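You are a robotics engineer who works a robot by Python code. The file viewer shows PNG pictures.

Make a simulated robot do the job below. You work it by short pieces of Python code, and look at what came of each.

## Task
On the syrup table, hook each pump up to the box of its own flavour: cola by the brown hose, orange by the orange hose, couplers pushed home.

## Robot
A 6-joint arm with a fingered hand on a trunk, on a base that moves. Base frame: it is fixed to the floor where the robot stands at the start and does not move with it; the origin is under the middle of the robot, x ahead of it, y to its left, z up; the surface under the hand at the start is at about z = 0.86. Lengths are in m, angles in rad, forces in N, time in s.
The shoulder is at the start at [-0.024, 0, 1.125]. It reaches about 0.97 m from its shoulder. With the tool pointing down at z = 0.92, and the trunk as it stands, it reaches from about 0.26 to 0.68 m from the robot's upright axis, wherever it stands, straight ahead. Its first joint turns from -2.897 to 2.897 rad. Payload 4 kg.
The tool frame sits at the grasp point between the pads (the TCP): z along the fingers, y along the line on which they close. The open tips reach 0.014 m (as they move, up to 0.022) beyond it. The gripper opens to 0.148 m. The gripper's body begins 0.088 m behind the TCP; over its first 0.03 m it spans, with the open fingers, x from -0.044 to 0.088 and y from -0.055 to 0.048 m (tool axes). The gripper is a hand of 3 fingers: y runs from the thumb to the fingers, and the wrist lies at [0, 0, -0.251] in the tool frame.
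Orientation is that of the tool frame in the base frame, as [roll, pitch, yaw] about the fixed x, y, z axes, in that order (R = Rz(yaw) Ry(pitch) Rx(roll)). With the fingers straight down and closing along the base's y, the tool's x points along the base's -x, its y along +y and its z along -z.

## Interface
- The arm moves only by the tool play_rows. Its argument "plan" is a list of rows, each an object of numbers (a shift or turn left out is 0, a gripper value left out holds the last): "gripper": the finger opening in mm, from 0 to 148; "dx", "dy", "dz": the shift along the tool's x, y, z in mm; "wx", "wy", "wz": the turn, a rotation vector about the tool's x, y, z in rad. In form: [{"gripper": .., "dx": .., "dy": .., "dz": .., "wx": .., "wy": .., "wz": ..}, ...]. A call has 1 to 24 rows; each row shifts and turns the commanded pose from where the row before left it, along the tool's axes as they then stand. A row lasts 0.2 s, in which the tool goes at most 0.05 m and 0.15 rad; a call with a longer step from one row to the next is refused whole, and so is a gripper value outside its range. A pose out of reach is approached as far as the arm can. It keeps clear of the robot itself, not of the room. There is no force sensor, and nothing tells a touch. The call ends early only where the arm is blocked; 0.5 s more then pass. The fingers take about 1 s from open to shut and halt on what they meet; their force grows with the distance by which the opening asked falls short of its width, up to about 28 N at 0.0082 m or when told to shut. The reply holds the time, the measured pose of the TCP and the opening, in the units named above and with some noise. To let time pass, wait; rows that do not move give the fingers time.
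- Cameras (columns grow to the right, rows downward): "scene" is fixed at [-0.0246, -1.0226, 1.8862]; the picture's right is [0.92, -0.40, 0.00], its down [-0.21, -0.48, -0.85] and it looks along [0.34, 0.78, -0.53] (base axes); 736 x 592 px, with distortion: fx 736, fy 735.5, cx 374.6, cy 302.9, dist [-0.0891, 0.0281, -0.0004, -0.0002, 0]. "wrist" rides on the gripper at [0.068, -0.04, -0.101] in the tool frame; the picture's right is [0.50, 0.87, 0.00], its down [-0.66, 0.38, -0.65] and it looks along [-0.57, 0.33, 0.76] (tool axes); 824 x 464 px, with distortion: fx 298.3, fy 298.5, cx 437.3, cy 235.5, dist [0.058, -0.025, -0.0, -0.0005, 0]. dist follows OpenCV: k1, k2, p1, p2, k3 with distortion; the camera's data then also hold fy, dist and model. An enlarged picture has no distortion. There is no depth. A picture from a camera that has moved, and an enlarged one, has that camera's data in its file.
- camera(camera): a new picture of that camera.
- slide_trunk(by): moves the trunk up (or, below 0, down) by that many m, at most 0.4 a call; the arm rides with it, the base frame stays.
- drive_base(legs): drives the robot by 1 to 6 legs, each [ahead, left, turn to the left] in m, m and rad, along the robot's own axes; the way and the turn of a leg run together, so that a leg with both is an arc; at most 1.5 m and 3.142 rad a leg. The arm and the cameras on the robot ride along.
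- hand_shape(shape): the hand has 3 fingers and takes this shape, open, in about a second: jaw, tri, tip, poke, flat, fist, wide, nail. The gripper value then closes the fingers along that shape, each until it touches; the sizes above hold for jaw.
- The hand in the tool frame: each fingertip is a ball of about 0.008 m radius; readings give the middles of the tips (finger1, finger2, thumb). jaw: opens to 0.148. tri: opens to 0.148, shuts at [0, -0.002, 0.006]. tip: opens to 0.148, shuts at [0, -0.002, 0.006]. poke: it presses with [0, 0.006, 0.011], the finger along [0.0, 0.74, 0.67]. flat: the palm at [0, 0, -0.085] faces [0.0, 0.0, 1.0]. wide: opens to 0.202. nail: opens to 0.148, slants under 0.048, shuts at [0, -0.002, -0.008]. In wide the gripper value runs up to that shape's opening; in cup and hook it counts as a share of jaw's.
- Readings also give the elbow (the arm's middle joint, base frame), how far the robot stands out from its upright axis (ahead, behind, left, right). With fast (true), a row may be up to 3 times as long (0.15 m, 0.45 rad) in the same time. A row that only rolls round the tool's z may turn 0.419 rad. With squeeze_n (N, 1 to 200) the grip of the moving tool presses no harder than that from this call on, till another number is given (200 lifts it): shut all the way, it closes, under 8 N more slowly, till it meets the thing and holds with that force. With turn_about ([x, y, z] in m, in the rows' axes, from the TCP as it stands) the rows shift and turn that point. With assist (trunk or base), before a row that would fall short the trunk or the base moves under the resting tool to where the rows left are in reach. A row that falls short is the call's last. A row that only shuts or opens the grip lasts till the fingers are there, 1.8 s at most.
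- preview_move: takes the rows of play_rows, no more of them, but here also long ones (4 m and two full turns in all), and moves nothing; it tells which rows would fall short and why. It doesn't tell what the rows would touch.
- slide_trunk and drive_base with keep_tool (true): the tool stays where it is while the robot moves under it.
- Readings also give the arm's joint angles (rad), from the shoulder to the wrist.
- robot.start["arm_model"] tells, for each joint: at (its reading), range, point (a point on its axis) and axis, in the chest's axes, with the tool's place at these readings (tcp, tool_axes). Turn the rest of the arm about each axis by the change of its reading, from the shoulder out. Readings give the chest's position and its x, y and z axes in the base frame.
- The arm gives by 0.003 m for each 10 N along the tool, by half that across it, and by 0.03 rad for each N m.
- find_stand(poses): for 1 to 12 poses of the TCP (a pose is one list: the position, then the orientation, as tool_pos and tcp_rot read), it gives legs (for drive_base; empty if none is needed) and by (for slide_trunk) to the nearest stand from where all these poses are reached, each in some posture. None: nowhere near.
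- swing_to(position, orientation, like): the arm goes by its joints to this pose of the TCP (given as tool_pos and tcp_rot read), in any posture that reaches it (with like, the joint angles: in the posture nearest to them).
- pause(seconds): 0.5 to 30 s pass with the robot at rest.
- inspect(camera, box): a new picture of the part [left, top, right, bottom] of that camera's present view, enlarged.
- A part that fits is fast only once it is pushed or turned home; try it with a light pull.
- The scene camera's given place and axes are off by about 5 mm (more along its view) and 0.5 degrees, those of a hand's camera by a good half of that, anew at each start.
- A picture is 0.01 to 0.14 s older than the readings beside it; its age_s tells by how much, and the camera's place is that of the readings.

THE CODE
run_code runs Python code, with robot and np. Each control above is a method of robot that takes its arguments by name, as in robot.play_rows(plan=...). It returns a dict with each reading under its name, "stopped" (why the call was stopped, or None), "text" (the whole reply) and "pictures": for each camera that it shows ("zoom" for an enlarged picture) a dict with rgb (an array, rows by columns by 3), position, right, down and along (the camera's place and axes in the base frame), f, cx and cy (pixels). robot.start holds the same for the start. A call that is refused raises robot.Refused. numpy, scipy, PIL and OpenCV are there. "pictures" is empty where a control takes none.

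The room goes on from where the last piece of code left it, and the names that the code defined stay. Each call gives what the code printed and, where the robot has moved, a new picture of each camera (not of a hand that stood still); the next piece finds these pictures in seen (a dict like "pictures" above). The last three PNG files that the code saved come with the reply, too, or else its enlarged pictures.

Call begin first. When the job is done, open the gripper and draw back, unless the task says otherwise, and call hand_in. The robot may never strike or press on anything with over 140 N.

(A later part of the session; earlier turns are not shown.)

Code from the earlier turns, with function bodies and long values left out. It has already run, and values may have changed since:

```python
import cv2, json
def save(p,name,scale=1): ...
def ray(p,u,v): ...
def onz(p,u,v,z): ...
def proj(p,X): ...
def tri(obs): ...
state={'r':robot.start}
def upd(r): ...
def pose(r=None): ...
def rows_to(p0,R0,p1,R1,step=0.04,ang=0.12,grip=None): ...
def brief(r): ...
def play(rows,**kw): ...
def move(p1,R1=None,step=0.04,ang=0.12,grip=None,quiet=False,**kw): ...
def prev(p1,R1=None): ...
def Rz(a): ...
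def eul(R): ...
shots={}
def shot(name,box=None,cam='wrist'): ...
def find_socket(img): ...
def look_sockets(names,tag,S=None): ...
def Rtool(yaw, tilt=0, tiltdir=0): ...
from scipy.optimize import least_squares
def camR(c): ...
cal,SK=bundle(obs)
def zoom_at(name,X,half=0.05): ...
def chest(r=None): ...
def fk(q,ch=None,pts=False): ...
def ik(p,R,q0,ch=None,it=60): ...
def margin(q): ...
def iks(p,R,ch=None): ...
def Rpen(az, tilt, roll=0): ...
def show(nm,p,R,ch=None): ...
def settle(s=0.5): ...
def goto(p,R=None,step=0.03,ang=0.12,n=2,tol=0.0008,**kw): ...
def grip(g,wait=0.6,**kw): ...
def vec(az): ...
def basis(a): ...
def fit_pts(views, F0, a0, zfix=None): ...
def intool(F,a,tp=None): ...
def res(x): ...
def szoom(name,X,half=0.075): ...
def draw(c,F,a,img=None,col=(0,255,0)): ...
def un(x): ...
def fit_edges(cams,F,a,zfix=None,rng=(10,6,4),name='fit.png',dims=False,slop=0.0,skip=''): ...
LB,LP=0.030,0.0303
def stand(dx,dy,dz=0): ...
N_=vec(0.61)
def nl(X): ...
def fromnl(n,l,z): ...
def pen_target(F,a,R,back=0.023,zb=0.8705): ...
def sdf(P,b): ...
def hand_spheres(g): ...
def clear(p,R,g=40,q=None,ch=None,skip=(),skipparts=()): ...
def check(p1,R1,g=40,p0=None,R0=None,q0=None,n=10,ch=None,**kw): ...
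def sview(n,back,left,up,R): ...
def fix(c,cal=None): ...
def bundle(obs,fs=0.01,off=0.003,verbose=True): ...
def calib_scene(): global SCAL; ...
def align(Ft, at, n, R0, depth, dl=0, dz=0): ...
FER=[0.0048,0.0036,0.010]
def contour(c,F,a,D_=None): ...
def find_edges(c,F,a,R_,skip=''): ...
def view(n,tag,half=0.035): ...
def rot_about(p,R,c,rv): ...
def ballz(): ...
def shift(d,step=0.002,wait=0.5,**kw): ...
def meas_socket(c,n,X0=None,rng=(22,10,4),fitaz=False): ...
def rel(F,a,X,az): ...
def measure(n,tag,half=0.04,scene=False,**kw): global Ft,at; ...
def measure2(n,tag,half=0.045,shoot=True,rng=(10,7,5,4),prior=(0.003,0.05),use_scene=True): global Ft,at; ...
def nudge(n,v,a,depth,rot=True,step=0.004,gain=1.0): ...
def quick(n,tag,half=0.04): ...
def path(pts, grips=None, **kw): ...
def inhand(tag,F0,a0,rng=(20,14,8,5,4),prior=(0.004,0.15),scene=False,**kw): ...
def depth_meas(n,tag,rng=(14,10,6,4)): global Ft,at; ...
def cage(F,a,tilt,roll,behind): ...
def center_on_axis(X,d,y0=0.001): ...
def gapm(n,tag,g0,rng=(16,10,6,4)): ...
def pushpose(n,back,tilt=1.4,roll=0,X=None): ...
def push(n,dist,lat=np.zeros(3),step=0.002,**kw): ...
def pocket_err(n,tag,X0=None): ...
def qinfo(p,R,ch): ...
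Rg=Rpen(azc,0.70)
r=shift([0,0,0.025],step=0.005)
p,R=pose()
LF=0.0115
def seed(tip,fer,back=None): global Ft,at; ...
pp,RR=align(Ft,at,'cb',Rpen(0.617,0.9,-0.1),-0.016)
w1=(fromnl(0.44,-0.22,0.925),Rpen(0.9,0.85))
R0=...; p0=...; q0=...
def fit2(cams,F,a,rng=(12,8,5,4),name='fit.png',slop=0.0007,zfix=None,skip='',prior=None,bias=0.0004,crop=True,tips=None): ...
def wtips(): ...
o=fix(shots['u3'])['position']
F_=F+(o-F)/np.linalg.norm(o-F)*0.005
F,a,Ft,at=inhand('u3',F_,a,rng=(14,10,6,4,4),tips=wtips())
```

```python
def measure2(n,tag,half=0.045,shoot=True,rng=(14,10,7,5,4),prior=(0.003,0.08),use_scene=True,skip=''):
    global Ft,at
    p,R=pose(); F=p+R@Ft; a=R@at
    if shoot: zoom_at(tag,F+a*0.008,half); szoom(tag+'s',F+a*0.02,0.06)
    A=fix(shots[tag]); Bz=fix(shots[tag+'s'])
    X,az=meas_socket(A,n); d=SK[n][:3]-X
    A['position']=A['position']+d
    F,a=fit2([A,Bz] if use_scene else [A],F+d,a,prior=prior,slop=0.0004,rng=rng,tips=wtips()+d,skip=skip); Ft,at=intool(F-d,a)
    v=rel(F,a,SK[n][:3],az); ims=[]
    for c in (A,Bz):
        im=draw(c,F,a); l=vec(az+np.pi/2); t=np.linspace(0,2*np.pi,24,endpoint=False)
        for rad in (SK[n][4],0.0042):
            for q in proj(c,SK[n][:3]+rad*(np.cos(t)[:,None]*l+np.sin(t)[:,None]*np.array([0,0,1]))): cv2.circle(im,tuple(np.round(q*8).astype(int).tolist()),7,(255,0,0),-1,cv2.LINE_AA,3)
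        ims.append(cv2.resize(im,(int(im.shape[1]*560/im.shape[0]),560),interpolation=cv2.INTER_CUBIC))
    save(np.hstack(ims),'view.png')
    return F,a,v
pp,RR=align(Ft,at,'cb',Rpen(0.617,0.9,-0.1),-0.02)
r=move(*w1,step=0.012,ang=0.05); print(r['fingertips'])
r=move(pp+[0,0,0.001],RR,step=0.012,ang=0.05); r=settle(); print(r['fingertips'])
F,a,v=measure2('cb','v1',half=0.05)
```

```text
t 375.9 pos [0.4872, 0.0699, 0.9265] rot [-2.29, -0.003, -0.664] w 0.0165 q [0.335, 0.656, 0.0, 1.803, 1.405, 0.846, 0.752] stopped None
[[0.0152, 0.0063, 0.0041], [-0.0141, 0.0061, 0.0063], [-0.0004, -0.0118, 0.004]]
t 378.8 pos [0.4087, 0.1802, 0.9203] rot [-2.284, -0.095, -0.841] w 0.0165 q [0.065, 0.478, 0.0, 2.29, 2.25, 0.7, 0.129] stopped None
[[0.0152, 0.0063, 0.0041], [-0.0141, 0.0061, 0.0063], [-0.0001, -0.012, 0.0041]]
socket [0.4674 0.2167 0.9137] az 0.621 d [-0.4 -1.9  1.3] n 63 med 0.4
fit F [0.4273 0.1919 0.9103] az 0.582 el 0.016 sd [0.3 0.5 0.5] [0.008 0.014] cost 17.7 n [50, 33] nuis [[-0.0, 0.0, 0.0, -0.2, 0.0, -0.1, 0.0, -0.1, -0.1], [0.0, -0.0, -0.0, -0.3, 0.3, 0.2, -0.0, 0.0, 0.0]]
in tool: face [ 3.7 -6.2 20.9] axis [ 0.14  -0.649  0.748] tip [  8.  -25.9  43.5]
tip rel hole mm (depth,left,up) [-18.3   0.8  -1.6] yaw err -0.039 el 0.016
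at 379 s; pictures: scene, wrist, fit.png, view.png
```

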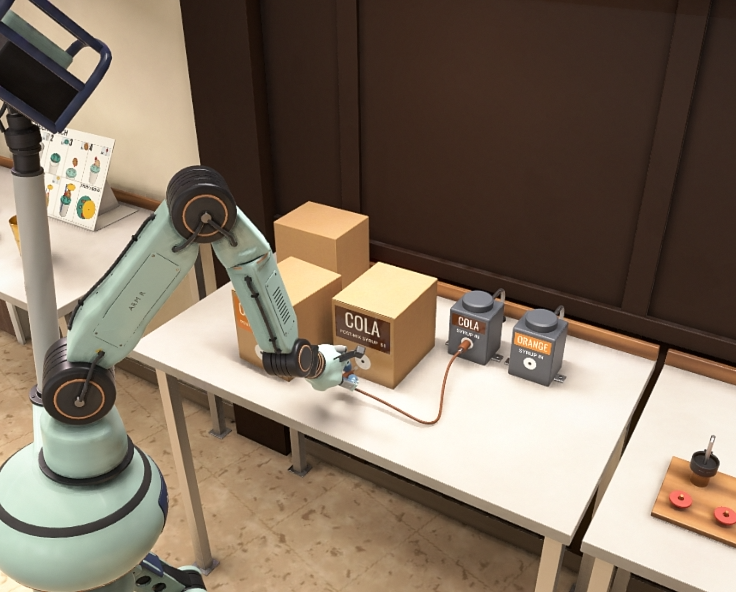

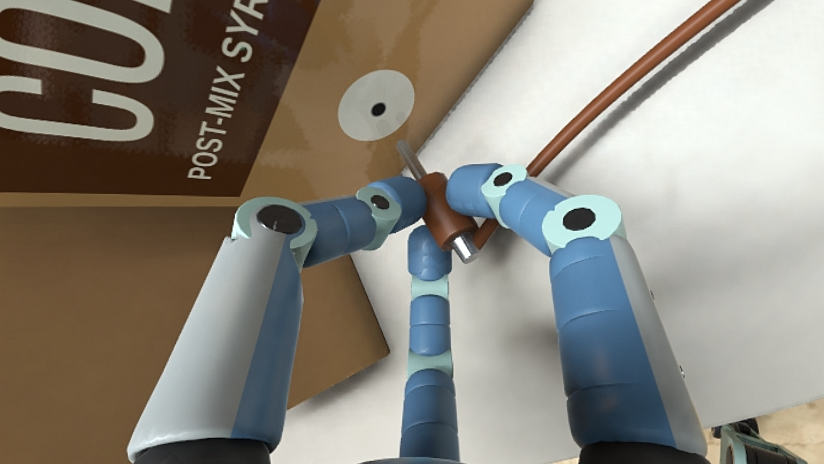

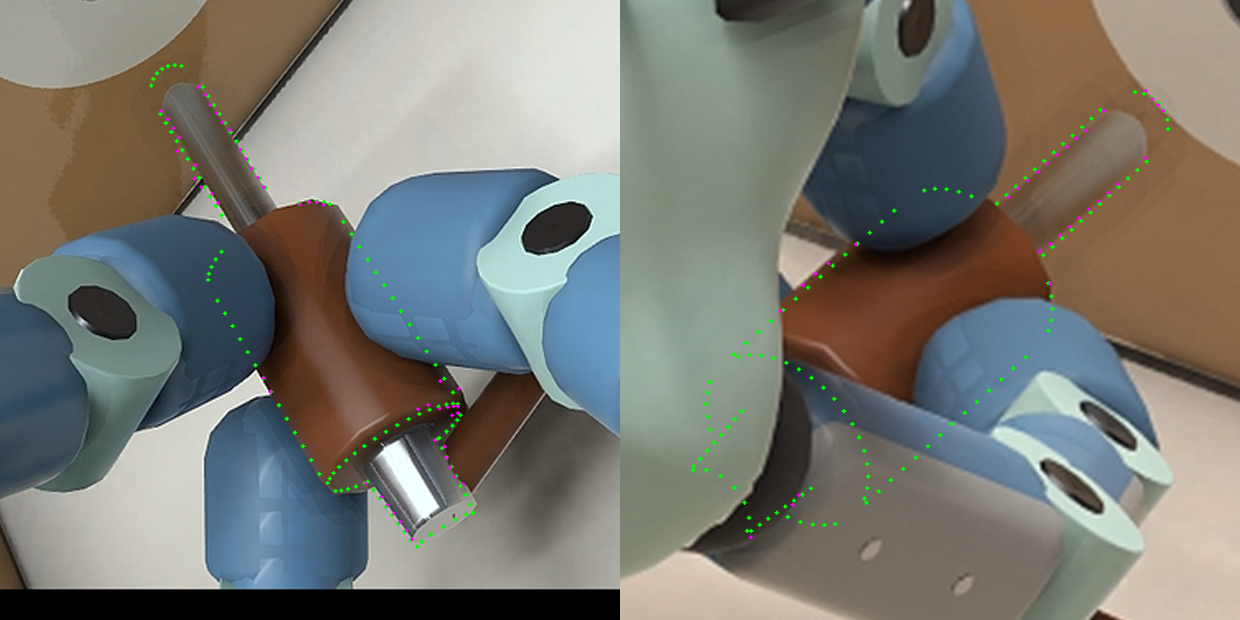

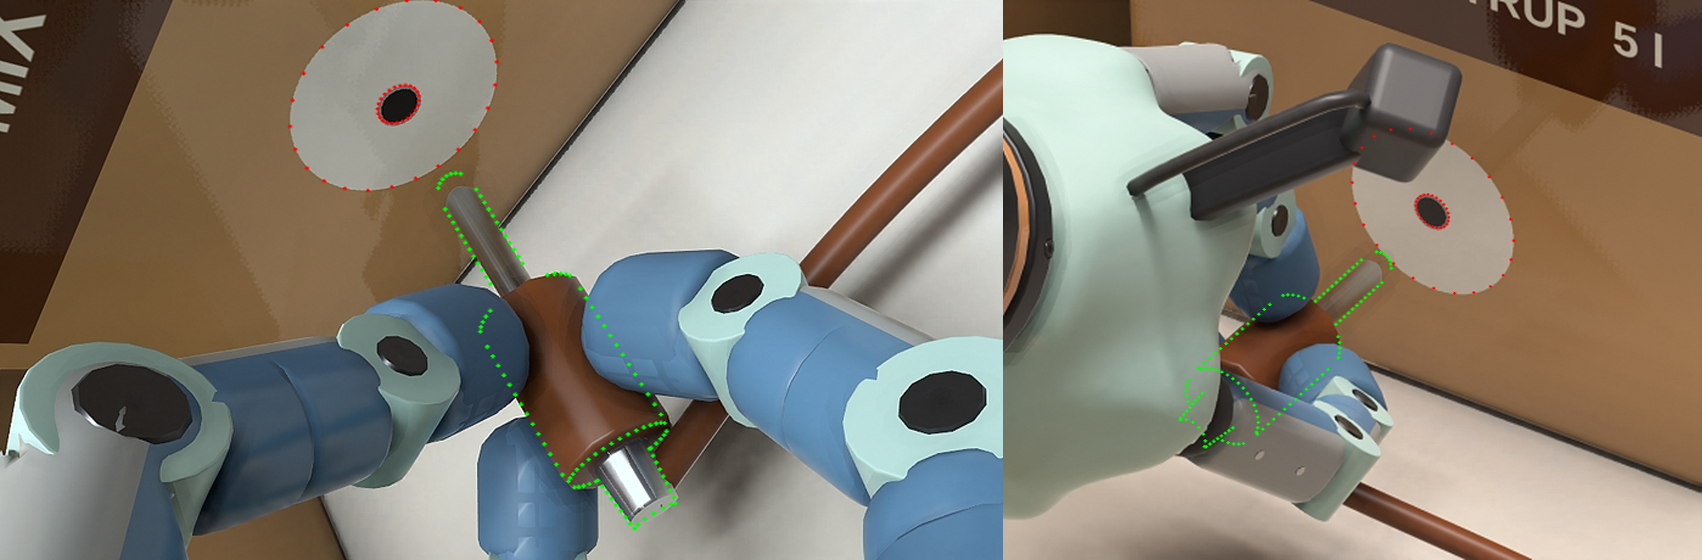

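```python
def reseed(n,tag,wpts,spts):
    global Ft,at
    p,R=pose(); A=fix(shots[tag]); Bz=fix(shots[tag+'s']); X,az=meas_socket(A,n); d=SK[n][:3]-X; A['position']=A['position']+d
    off=dict(tip=LP-0.0033,back=-LB,fer=-LB-LF,face=0); a0=R@at; x0=np.r_[p+R@Ft+d,np.arctan2(a0[1],a0[0]),np.arcsin(a0[2])]; T=wtips()+d
    def res(x):
        F,a=un(x); E=T-F
        return np.concatenate([(proj(c,[F+a*off[k]])[0]-uv)/1.5 for c,dct in ((A,wpts),(Bz,spts)) for k,uv in dct.items()]+[(np.linalg.norm(E-np.outer(E@a,a),axis=1)-0.0146)/0.0007,(x[:3]-x0[:3])/0.005,(x[3:]-x0[3:])/0.15])
    s=least_squares(res,x0,x_scale=[.001]*3+[.02]*2); F,a=un(s.x); print(np.round(s.fun,1)); Ft,at=intool(F-d,a); rel(F,a,SK[n][:3],az)
reseed('cb','v1',dict(tip=(379,165),fer=(540,422)),dict(tip=(385,286)))
F,a,v=measure2('cb','v1',shoot=False,rng=(6,5,4))
```

```text
socket [0.4674 0.2167 0.9137] az 0.621 d [-0.4 -1.9  1.3] n 63 med 0.4
[-1.   0.1 -0.4  0.5  0.2  0.4 -0.7  1.   1.7 -0.1  0.1 -0.1  0.3 -0.3]
in tool: face [ 3.1 -5.6 21.2] axis [ 0.096 -0.618  0.78 ] tip [  6.  -24.3  44.8]
tip rel hole mm (depth,left,up) [-18.5   2.5  -3.8] yaw err 0.001 el -0.032
socket [0.4674 0.2167 0.9137] az 0.621 d [-0.4 -1.9  1.3] n 63 med 0.4
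fit F [0.4266 0.1922 0.9094] az 0.627 el -0.058 sd [0.3 0.5 0.5] [0.006 0.009] cost 17.1 n [52, 36] nuis [[0.0, -0.1, -0.1, -0.2, 0.0, -0.1, -0.1, 0.1, 0.1], [-0.0, 0.1, 0.1, -0.3, 0.2, -0.2, -0.1, 0.1, 0.0]]
in tool: face [ 3.  -5.4 21.2] axis [ 0.089 -0.598  0.797] tip [  5.7 -23.5  45.3]
tip rel hole mm (depth,left,up) [-18.7   2.7  -4.8] yaw err 0.006 el -0.058
at 379 s; pictures: fit.png, view.png
```

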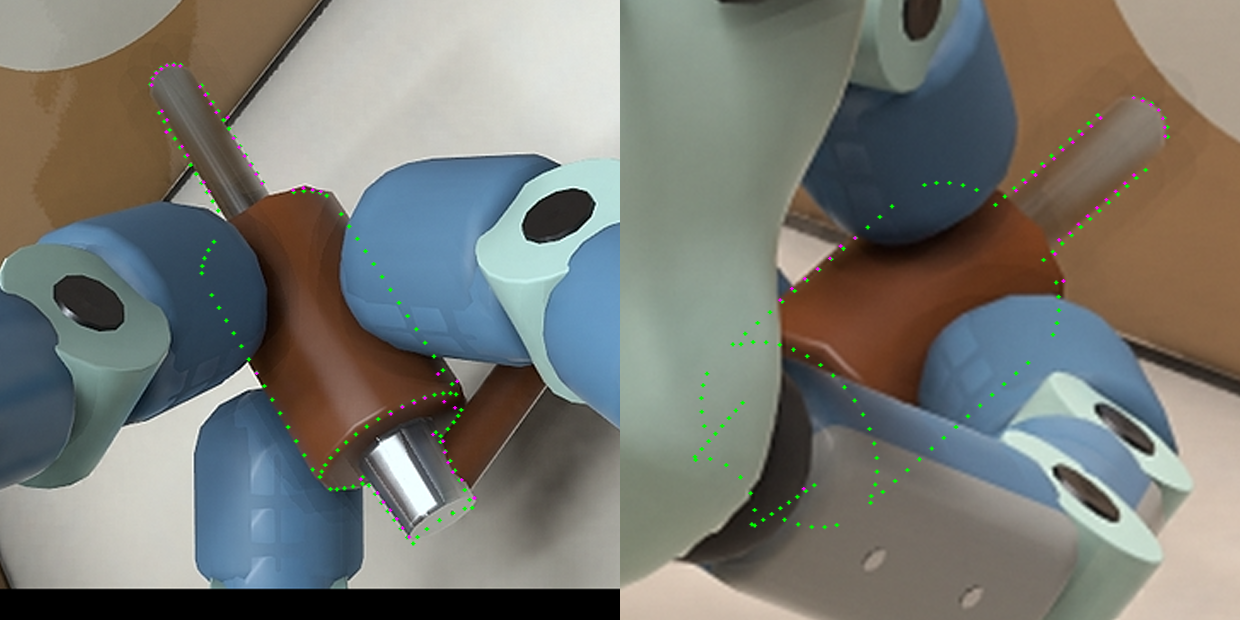

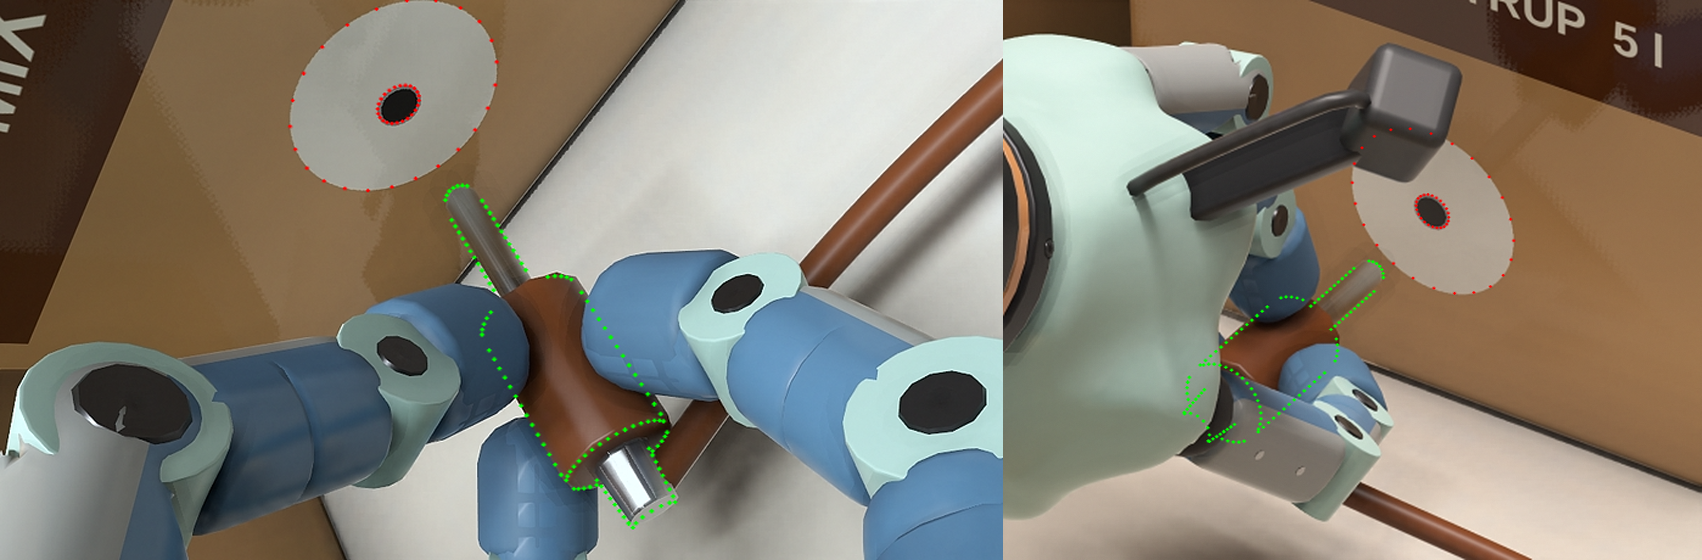

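```python
nudge('cb',v,a,-0.006)
F,a,v=quick('cb','v2',0.045)
```

```text
t 381.0 pos [0.4196, 0.1845, 0.9235] rot [-2.223, -0.102, -0.867] w 0.0169 q [0.059, 0.506, 0.0, 2.281, 2.318, 0.766, 0.08] stopped None
[[0.0152, 0.0056, 0.0045], [-0.0146, 0.0065, 0.0054], [-0.0004, -0.0112, 0.0029]]
socket [0.4674 0.2159 0.9133] az 0.619 d [-0.5 -2.6  0.9] n 69 med 0.43
tip rel hole mm (depth,left,up) [-6.5 -0.1  2. ] yaw err -0.004 el 0.001
at 381 s; pictures: scene, wrist, view.png
```

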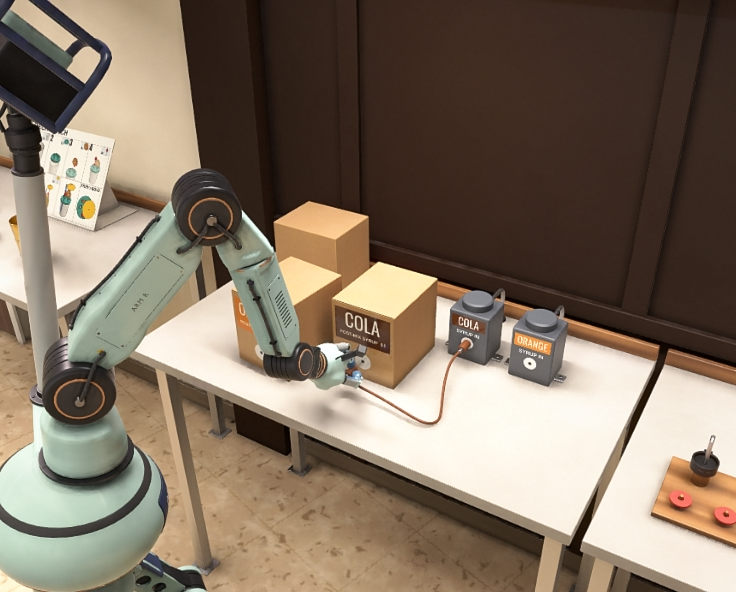

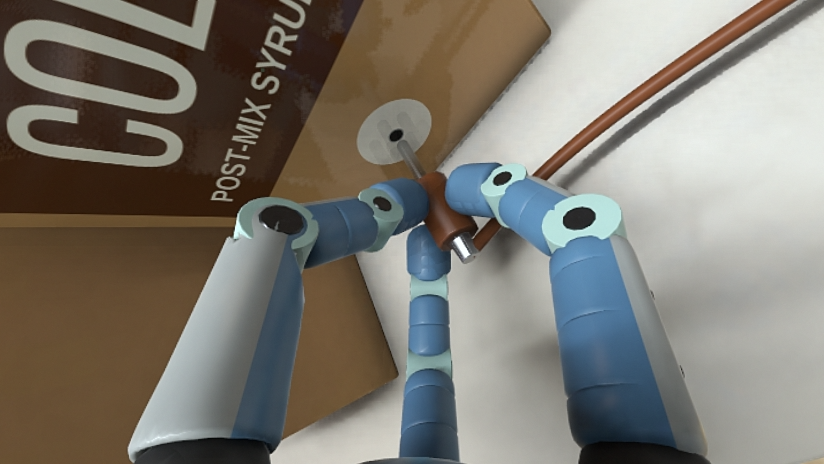

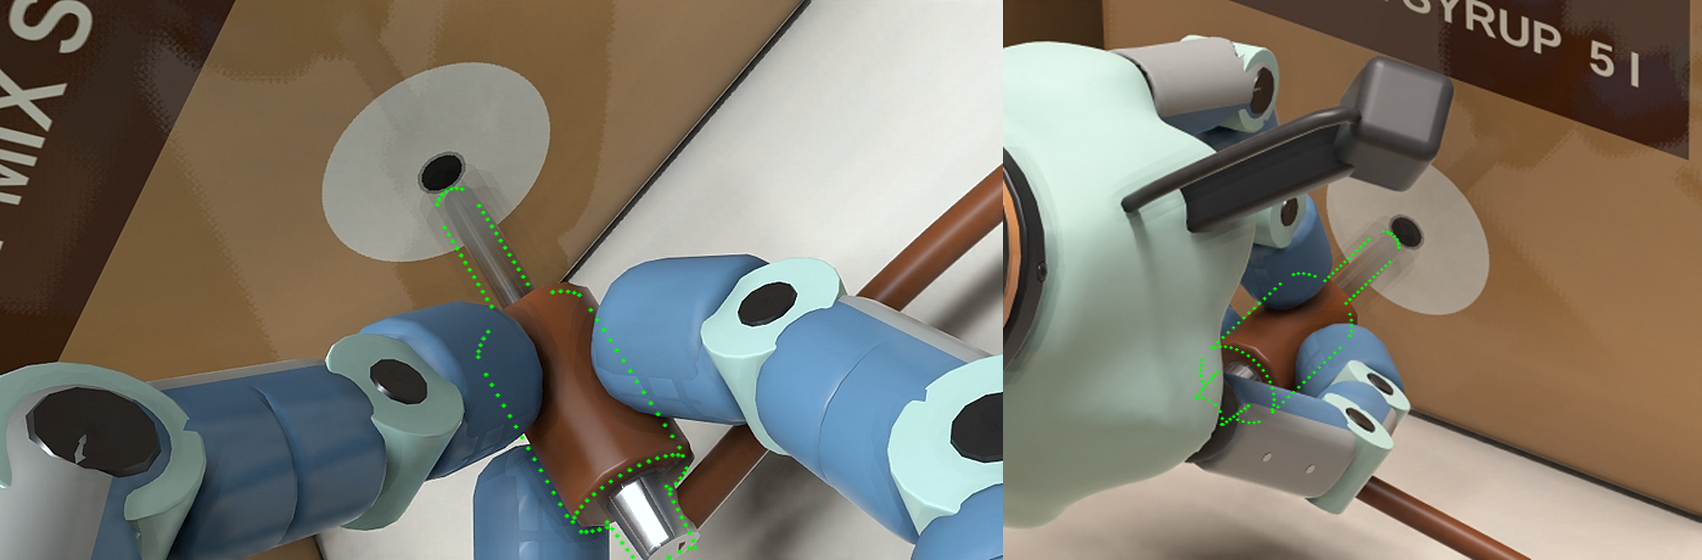

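```python
def slide_in(n,v,depth):
    p,R=pose(); d=vec(SK[n][3]); l=vec(SK[n][3]+np.pi/2); c=-(l*v[1]+[0,0,v[2]])
    r=path([(p+c,R),(p+c,R)]+[(p+c+d*(s-v[0]),R) for s in np.linspace(v[0],depth,8)[1:]]); r=settle(); brief(r); print(r['fingertips'])
slide_in('cb',v+[0,-0.0003,-0.0006],0.0125)
F,a,v=quick('cb','v3',0.045); save(shots['v3'],'raw.png')
```

```text
t 383.7 pos [0.4356, 0.1961, 0.9202] rot [-2.223, -0.102, -0.865] w 0.0168 q [0.026, 0.531, 0.0, 2.232, 2.335, 0.74, 0.098] stopped None
[[0.0147, 0.0073, 0.0046], [-0.0137, 0.0077, 0.005], [-0.0006, -0.01, 0.0027]]
socket [0.4679 0.218  0.9136] az 0.619 d [ 0.1 -0.6  1.2] n 37 med 0.2
tip rel hole mm (depth,left,up) [11.6 -1.2 -1.6] yaw err -0.002 el 0.001
at 384 s; pictures: scene, wrist, view.png, raw.png
```

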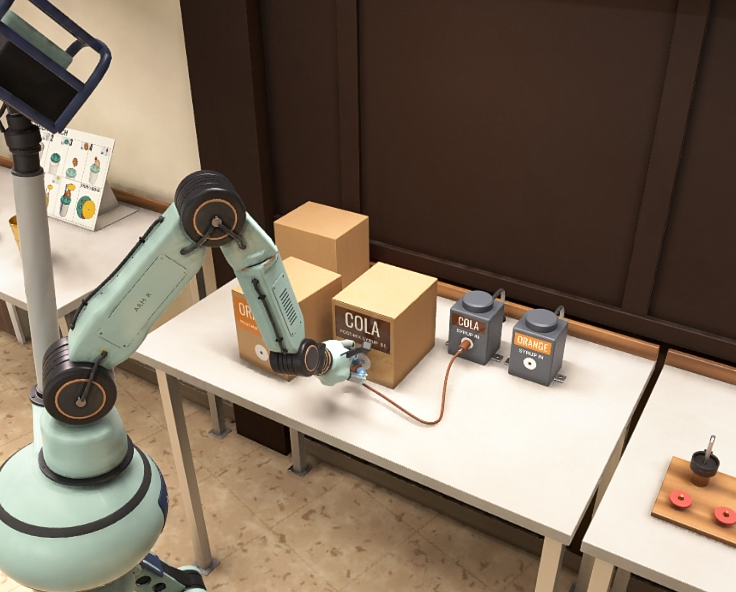

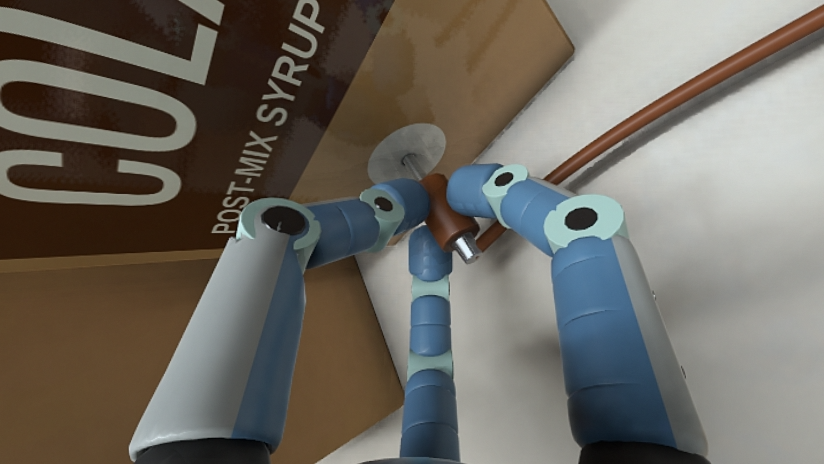

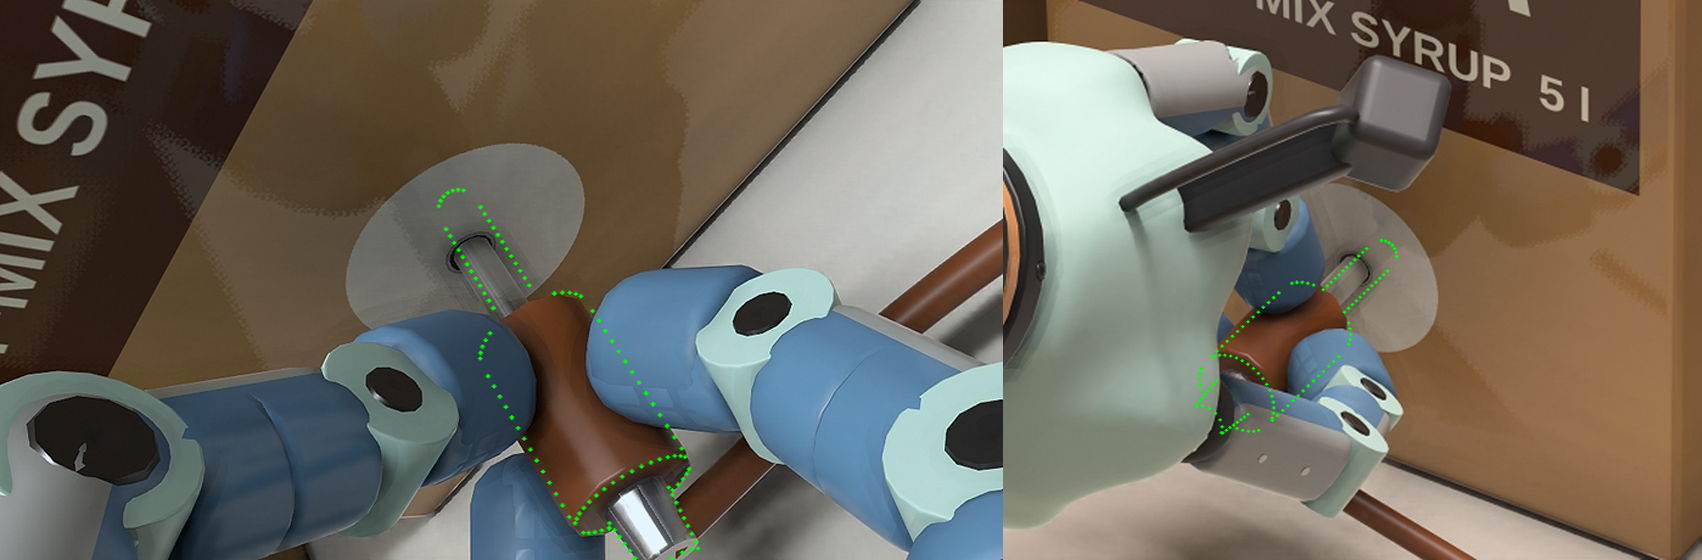

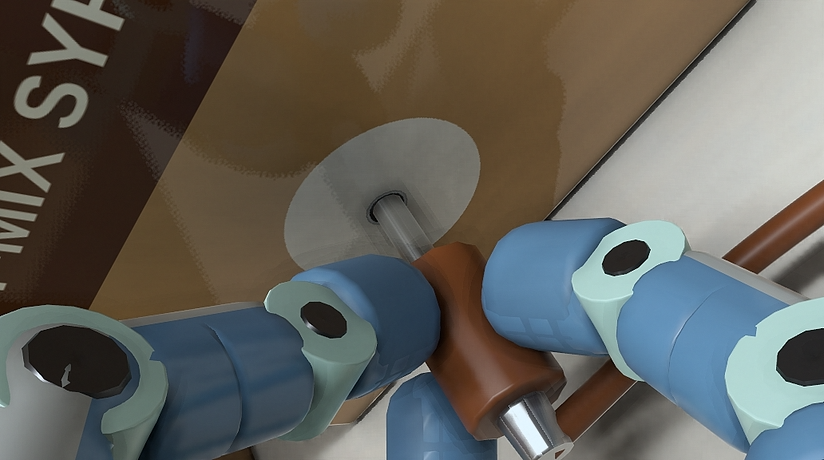

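```python
def let_go(n,pre=0.003):
    d=vec(SK[n][3]); p,R=pose()
    r=path([(p+d*pre/2+[0,0,0.0005],R),(p+d*pre+[0,0,0.001],R),(p+d*pre+[0,0,0.001],R)])
    p,R=pose()
    r=path([(p+d*0.001+[0,0,z],R) for z in (0.001,0.002,0.003,0.004,0.006,0.009,0.013,0.018,0.025,0.032)]+[(p+[0,0,0.035]-d*s,R) for s in (0.01,0.025,0.04)],[22,23,24,24,24,24,24,24,24,24,24,24,24]); settle()
let_go('cb')
d=vec(SK['cb'][3]); l=vec(SK['cb'][3]+np.pi/2)
g=gapm('cb','v4',0.02); Bz=szoom('v4s',SK['cb'][:3]-d*0.025,0.06); save(Bz,'t.png')
```

```text
socket [0.4662 0.2172 0.9135] az 0.621 d [-1.6 -1.3  1. ] n 65 med 0.45
fit F [0.451  0.2056 0.9136] az 0.634 el 0.019 sd [1.  1.7 2. ] [0.012 0.017] cost 9.5 n [35] nuis [[0.0, -0.0, 0.0, -0.0, -0.4, -0.0, -0.0, 0.0, 0.1]]
gap free 19.1  on-axis 19.0
in tool: face [ 2.3  2.1 70.1] axis [ 0.072 -0.614  0.786] tip [  4.5 -16.5  93.9]
at 388 s; pictures: scene, wrist, fit.png, raw.png, t.png
```

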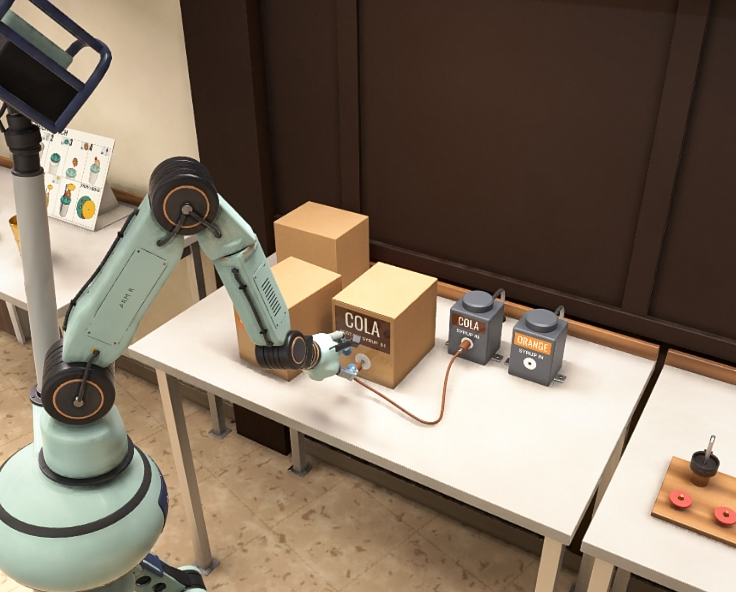

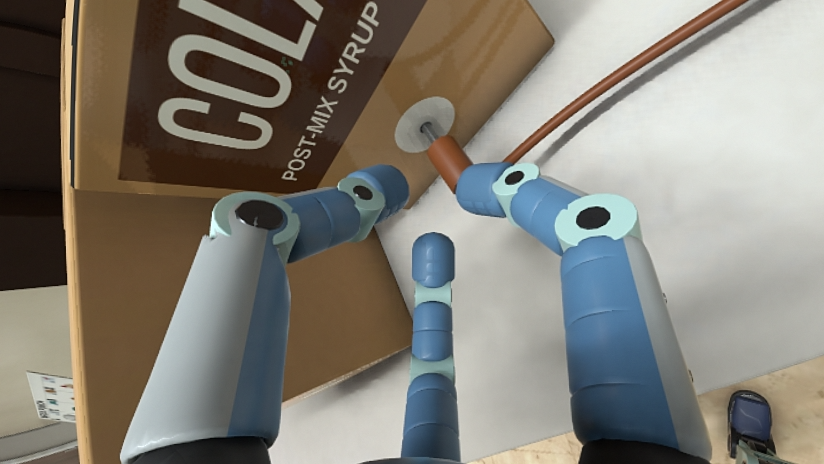

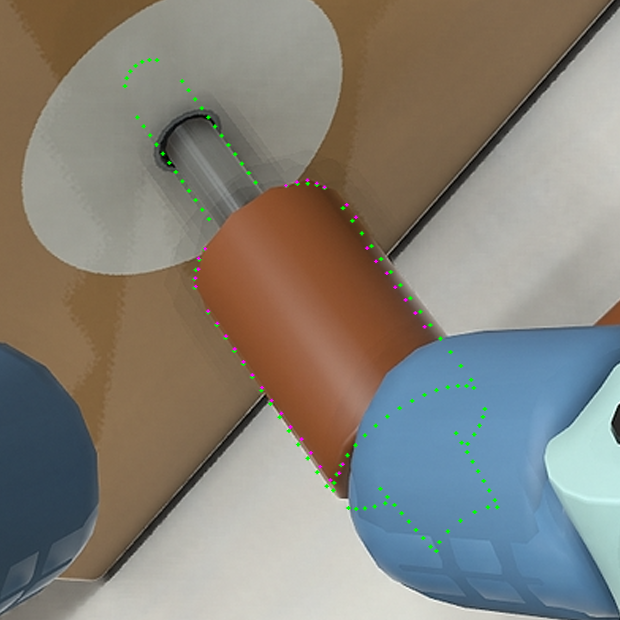

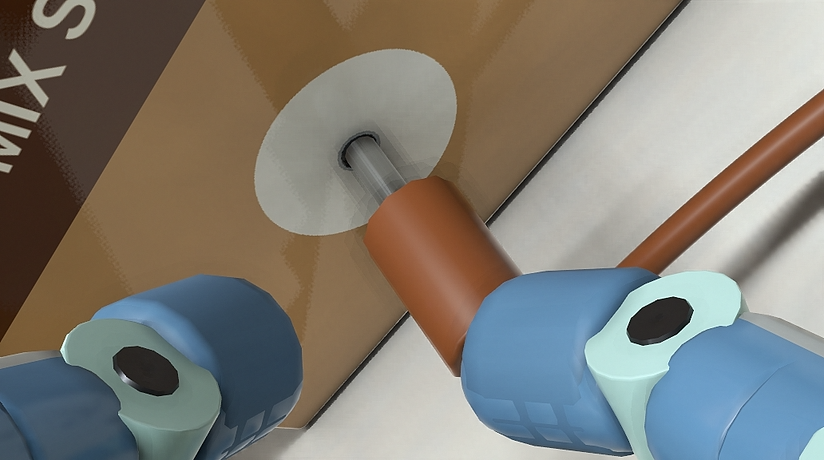

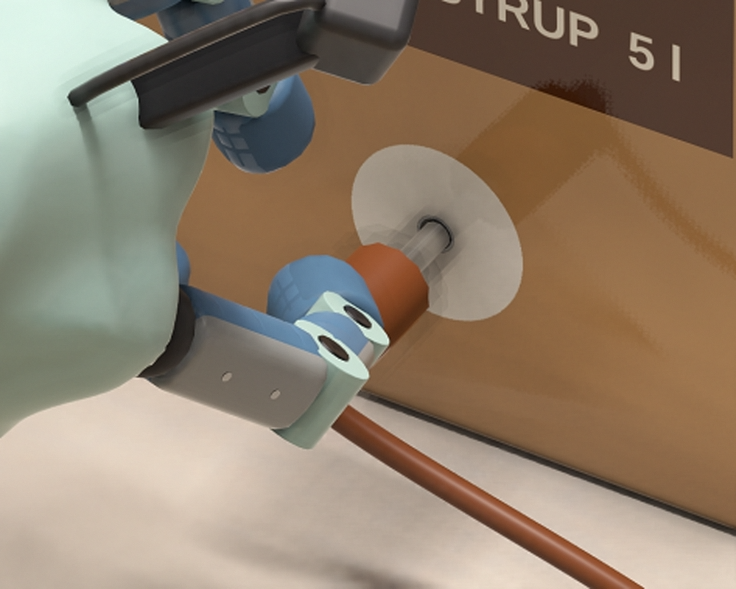

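```python
def line_up(n,tag,gap=0.02,tilt=1.4,off=(-0.001,-0.001,0.001)):
    d=vec(SK[n][3])
    p1,R1=pushpose(n,gap+0.0415+0.010,tilt=tilt,X=SK[n][:3]+off)
    c=check(p1+[0,0,0.03],R1,0); c2=check(p1,R1,0,p1+[0,0,0.03],R1,c['q']); c3=check(p1+d*0.035,R1,0,p1,R1,c2['q']); print(c,c2,c3)
    assert min(c['margin'],c2['margin'],c3['margin'])>0.08 and min(c['clear'][0],c2['clear'][0],c3['clear'][0])>0.008
    grip(0,0.3,squeeze_n=20)
    r=move(p1+[0,0,0.03],R1,ang=0.06,step=0.01)
    goto(p1,R1,step=0.005,n=1)
    zoom_at(tag,SK[n][:3]-d*0.025,0.05); save(shots[tag],'raw.png')
    return pocket_err(n,tag,X0=SK[n][:3]+off)
e=line_up('cb','w0')
```

```text
{'clear': (0.06, 'cb', 'tip'), 'margin': 0.17, 'jump': 0.08, 'err': 0.0, 'q': array([ 0.19,  0.75,  0.  ,  2.38,  2.34,  1.5 , -0.06])} {'clear': (0.031, 'table', 'knuckle'), 'margin': 0.19, 'jump': 0.01, 'err': 0.0, 'q': array([ 0.19,  0.84,  0.  ,  2.33,  2.35,  1.53, -0.1 ])} {'clear': (0.031, 'table', 'knuckle'), 'margin': 0.24, 'jump': 0.01, 'err': 0.0, 'q': array([ 0.12,  0.84,  0.  ,  2.26,  2.41,  1.48, -0.05])}
Traceback (most recent call last):
  File "code94", line 11, in <module>
    e=line_up('cb','w0')
  File "code94", line 6, in line_up
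    grip(0,0.3,squeeze_n=20)
    ~~~~^^^^^^^^^^^^^^^^^^^^
  File "code15", line 14, in grip
    r=play([dict(gripper=g)],**kw); r=settle(wait)
                                      ~~~~~~^^^^^^
  File "code15", line 1, in settle
    def settle(s=0.5): return upd(robot.pause(seconds=s))
                                  ~~~~~~~~~~~^^^^^^^^^^^
Refused: 0.3 is not a number from 0.5 to 30
at 390 s; pictures: scene, wrist
```

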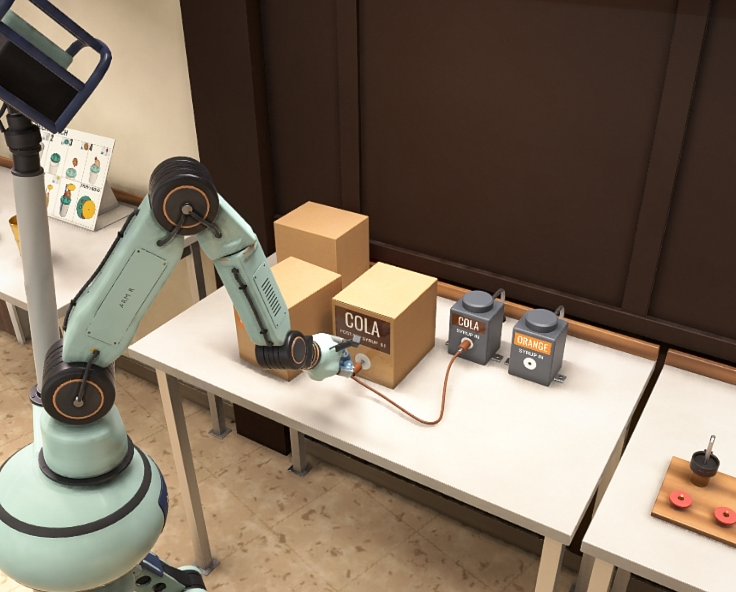

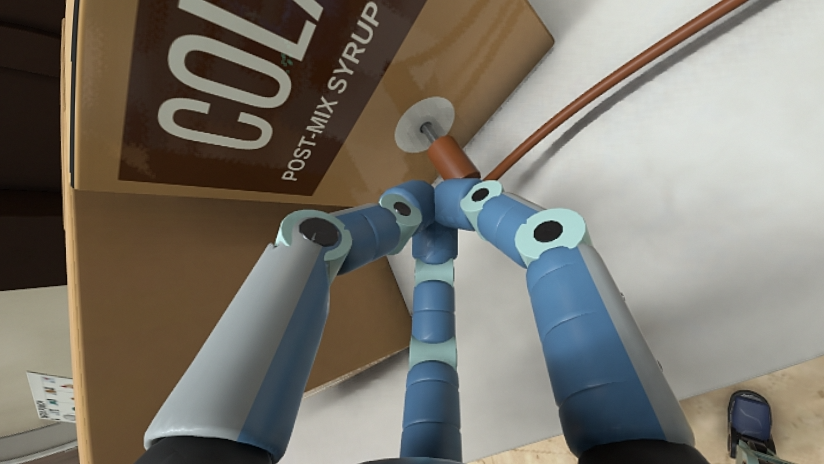

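```python
def settle(s=0.5): return upd(robot.pause(seconds=max(0.5,s)))
e=line_up('cb','w0')
```

```text
{'clear': (0.06, 'cb', 'tip'), 'margin': 0.17, 'jump': 0.08, 'err': 0.0, 'q': array([ 0.19,  0.75,  0.  ,  2.38,  2.34,  1.5 , -0.06])} {'clear': (0.031, 'table', 'knuckle'), 'margin': 0.19, 'jump': 0.01, 'err': 0.0, 'q': array([ 0.19,  0.84,  0.  ,  2.33,  2.35,  1.53, -0.1 ])} {'clear': (0.031, 'table', 'knuckle'), 'margin': 0.24, 'jump': 0.01, 'err': 0.0, 'q': array([ 0.12,  0.84,  0.  ,  2.26,  2.41,  1.48, -0.05])}
grip 0 w 0.0 [[6.7, 3.3, 5.4], [-4.8, 4.2, 6.7], [0.3, -5.1, 5.9]]
t 393.0 pos [0.4005, 0.1683, 0.9444] rot [-1.746, 0.002, -0.954] w 0.0 q [0.194, 0.744, 0.0, 2.37, 2.337, 1.485, -0.054] stopped None
t 396.0 pos [0.3998, 0.169, 0.9146] rot [-1.746, 0.004, -0.949] w 0.0 q [0.19, 0.841, 0.0, 2.328, 2.342, 1.525, -0.094] stopped None
socket [0.4651 0.2171 0.9123] az 0.615 d [-2.7 -1.4 -0.1] n 58 med 0.14
pocket to hole [70.4  2.1  0.4]
at 396 s; pictures: scene, wrist, raw.png
```

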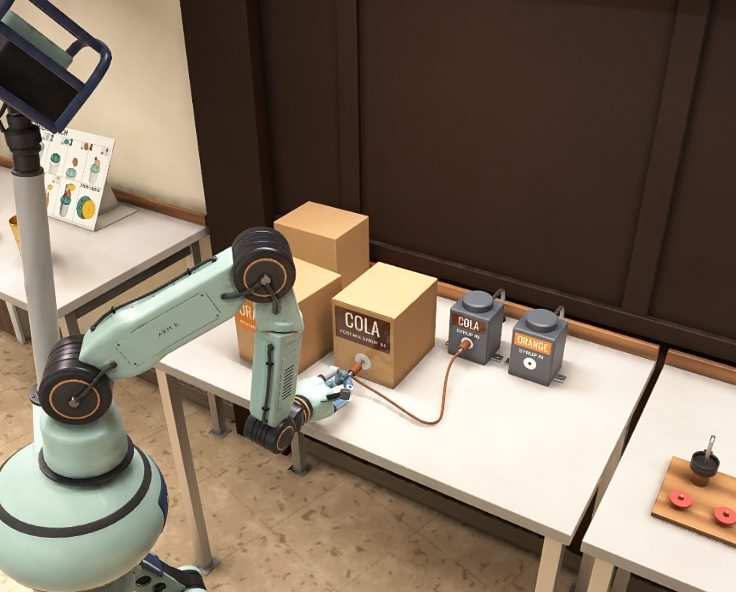

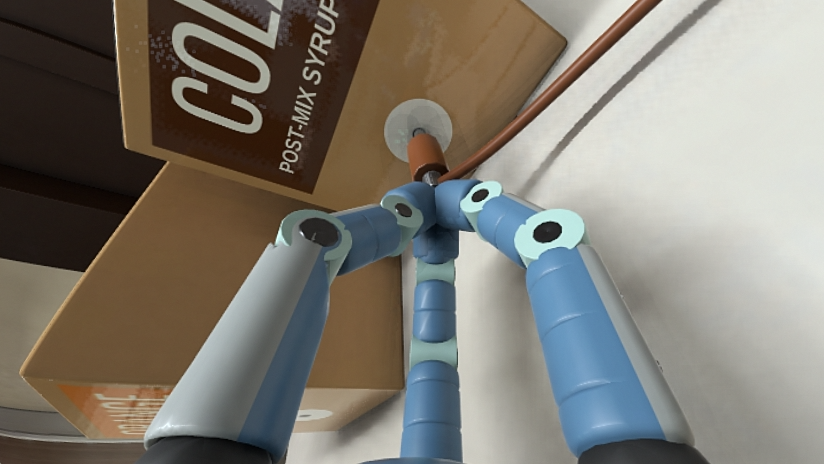

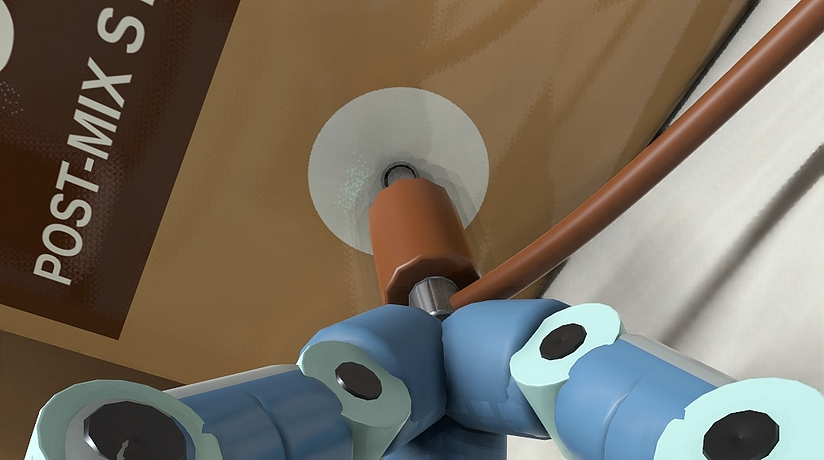

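```python
push('cb',0.025,lat=e*0.7)
g=gapm('cb','w1',0.011,rng=(20,12,8,5,4)); e=pocket_err('cb','w1')
Bz=szoom('w1s',SK['cb'][:3]-d*0.025,0.06); save(Bz,'t.png'); meas_socket(Bz,'cb')
```

```text
t 399.3 pos [0.4157, 0.1816, 0.9159] rot [-1.748, 0.005, -0.953] w 0.0 q [0.141, 0.834, 0.0, 2.295, 2.391, 1.492, -0.063] stopped None
[[0.0047, 0.0042, 0.0054], [-0.0048, 0.0042, 0.0067], [0.0003, -0.0051, 0.0059]] advance 20.3 of 25.0
socket [0.4664 0.2161 0.9136] az 0.615 d [-1.5 -2.5  1.1] n 58 med 0.25
fit F [0.458  0.2093 0.9138] az 0.624 el 0.008 sd [1.6 2.4 1.1] [0.013 0.014] cost 5.0 n [29] nuis [[0.0, -0.0, 0.0, -0.0, 0.1, -0.0, -0.0, -0.0, 0.0]]
gap free 10.8  on-axis 9.8
in tool: face [ 1.9 -6.8 50.1] axis [-0.007 -0.184  0.983] tip [  1.7 -12.4  79.9]
socket [0.4664 0.2161 0.9136] az 0.615 d [-1.5 -2.5  1.1] n 58 med 0.25
pocket to hole [50.7 -1.2  0.7]
socket [0.4652 0.2115 0.9179] az 0.616 d [-2.7 -7.   5.5] n 61 med 0.1
at 399 s; pictures: scene, wrist, fit.png, raw.png, t.png
```

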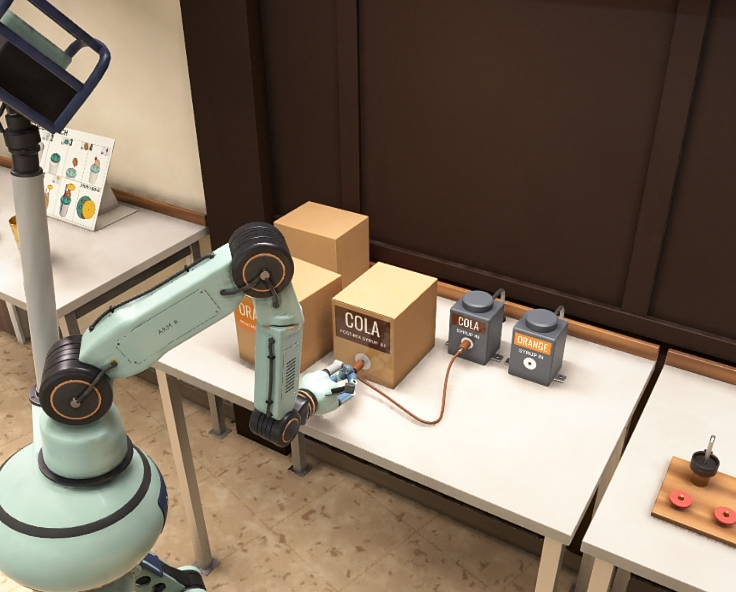

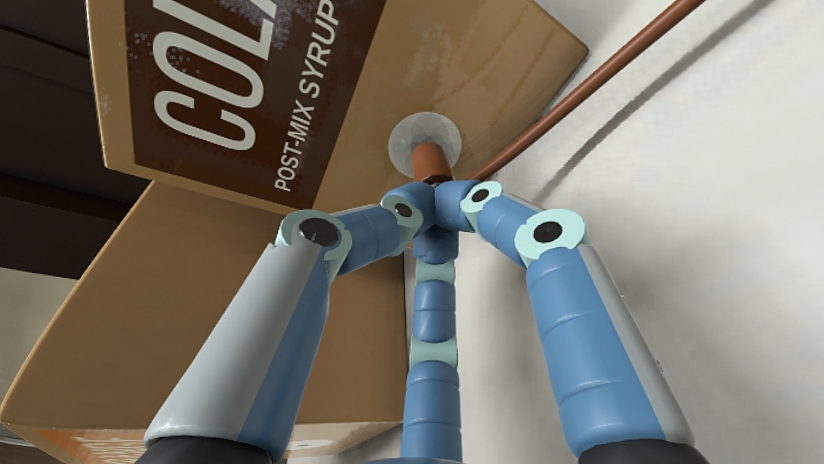

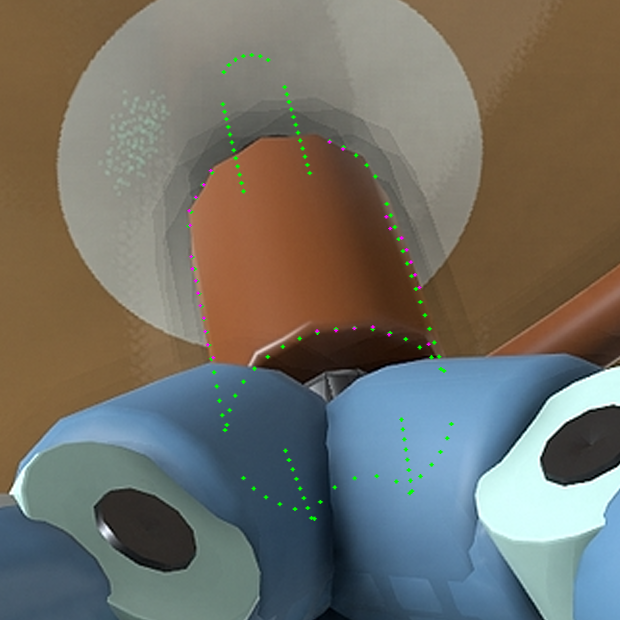

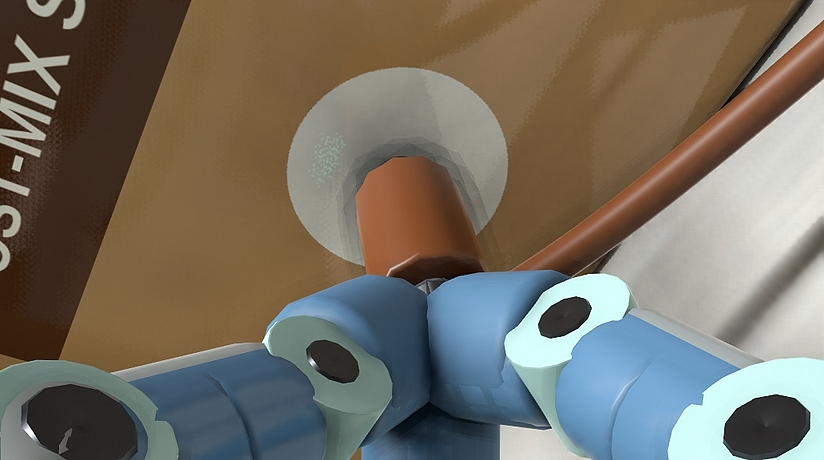

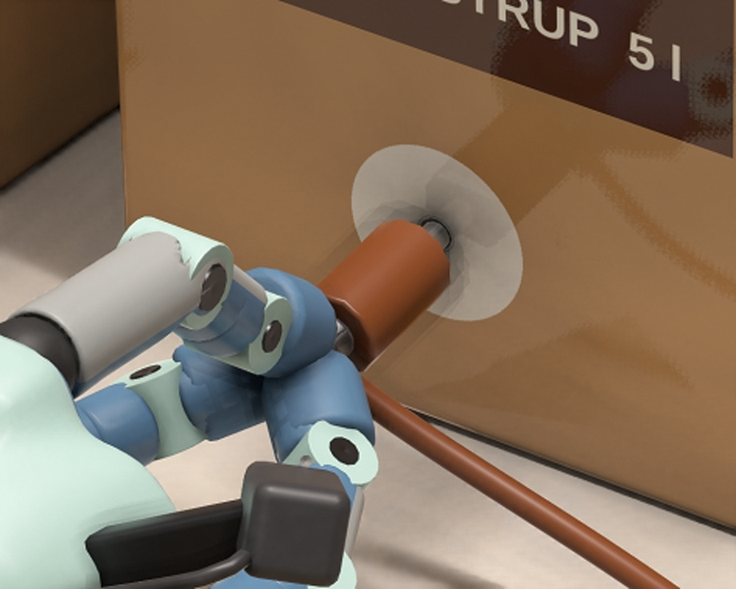

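```python
push('cb',0.018,lat=e*0.6)
g=gapm('cb','w2',0.001,rng=(16,12,8,5,4)); e=pocket_err('cb','w2')
if g>0.0005 or True:
    push('cb',0.008,lat=e*0.4)
    g=gapm('cb','w3',0.001,rng=(12,8,5,4)); e=pocket_err('cb','w3')
Bz=szoom('w3s',SK['cb'][:3]-d*0.025,0.06); save(Bz,'t.png')
```

```text
t 401.9 pos [0.4241, 0.1883, 0.9165] rot [-1.748, 0.008, -0.957] w 0.0 q [0.117, 0.833, 0.0, 2.271, 2.417, 1.47, -0.044] stopped None
[[0.0047, 0.0042, 0.0054], [-0.0053, 0.005, 0.0072], [0.0008, -0.0037, 0.0056]] advance 10.7 of 18.0
socket [0.467  0.2159 0.9134] az 0.615 d [-0.9 -2.6  0.9] n 46 med 0.1
fit F [0.4665 0.2152 0.9139] az 0.634 el 0.01 sd [1.6 2.4 1.1] [0.012 0.014] cost 7.1 n [30] nuis [[0.0, -0.0, 0.0, 0.0, 0.0, 0.0, -0.0, -0.0, -0.1]]
gap free 0.8  on-axis -0.2
in tool: face [ 2.5 -6.3 49.8] axis [-0.02  -0.186  0.982] tip [  1.9 -11.9  79.6]
socket [0.467  0.2159 0.9134] az 0.615 d [-0.9 -2.6  0.9] n 46 med 0.1
pocket to hole [40.5 -2.2  0.6]
t 403.8 pos [0.4336, 0.1932, 0.9172] rot [-1.745, 0.008, -0.955] w 0.0 q [0.103, 0.834, 0.0, 2.246, 2.429, 1.456, -0.03] stopped None
[[0.0057, 0.0041, 0.0038], [-0.0049, 0.0053, 0.0056], [0.0008, -0.0037, 0.0056]] advance 10.6 of 8.0
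socket [0.4751 0.221  0.914 ] az 0.618 d [7.2 2.5 1.5] n 46 med 0.07
fit F [0.4748 0.2204 0.9144] az 0.639 el 0.011 sd [1.6 2.4 1.1] [0.012 0.014] cost 7.6 n [31] nuis [[0.0, -0.0, 0.0, -0.0, 0.1, 0.0, 0.0, -0.0, -0.1]]
gap free 0.6  on-axis -0.4
in tool: face [ 1.6 -5.8 49.1] axis [-0.023 -0.184  0.983] tip [  0.9 -11.4  78.9]
socket [0.4751 0.221  0.914 ] az 0.618 d [7.2 2.5 1.5] n 46 med 0.07
pocket to hole [39.4 -0.8  0.5]
at 404 s; pictures: scene, wrist, fit.png, raw.png, t.png
```

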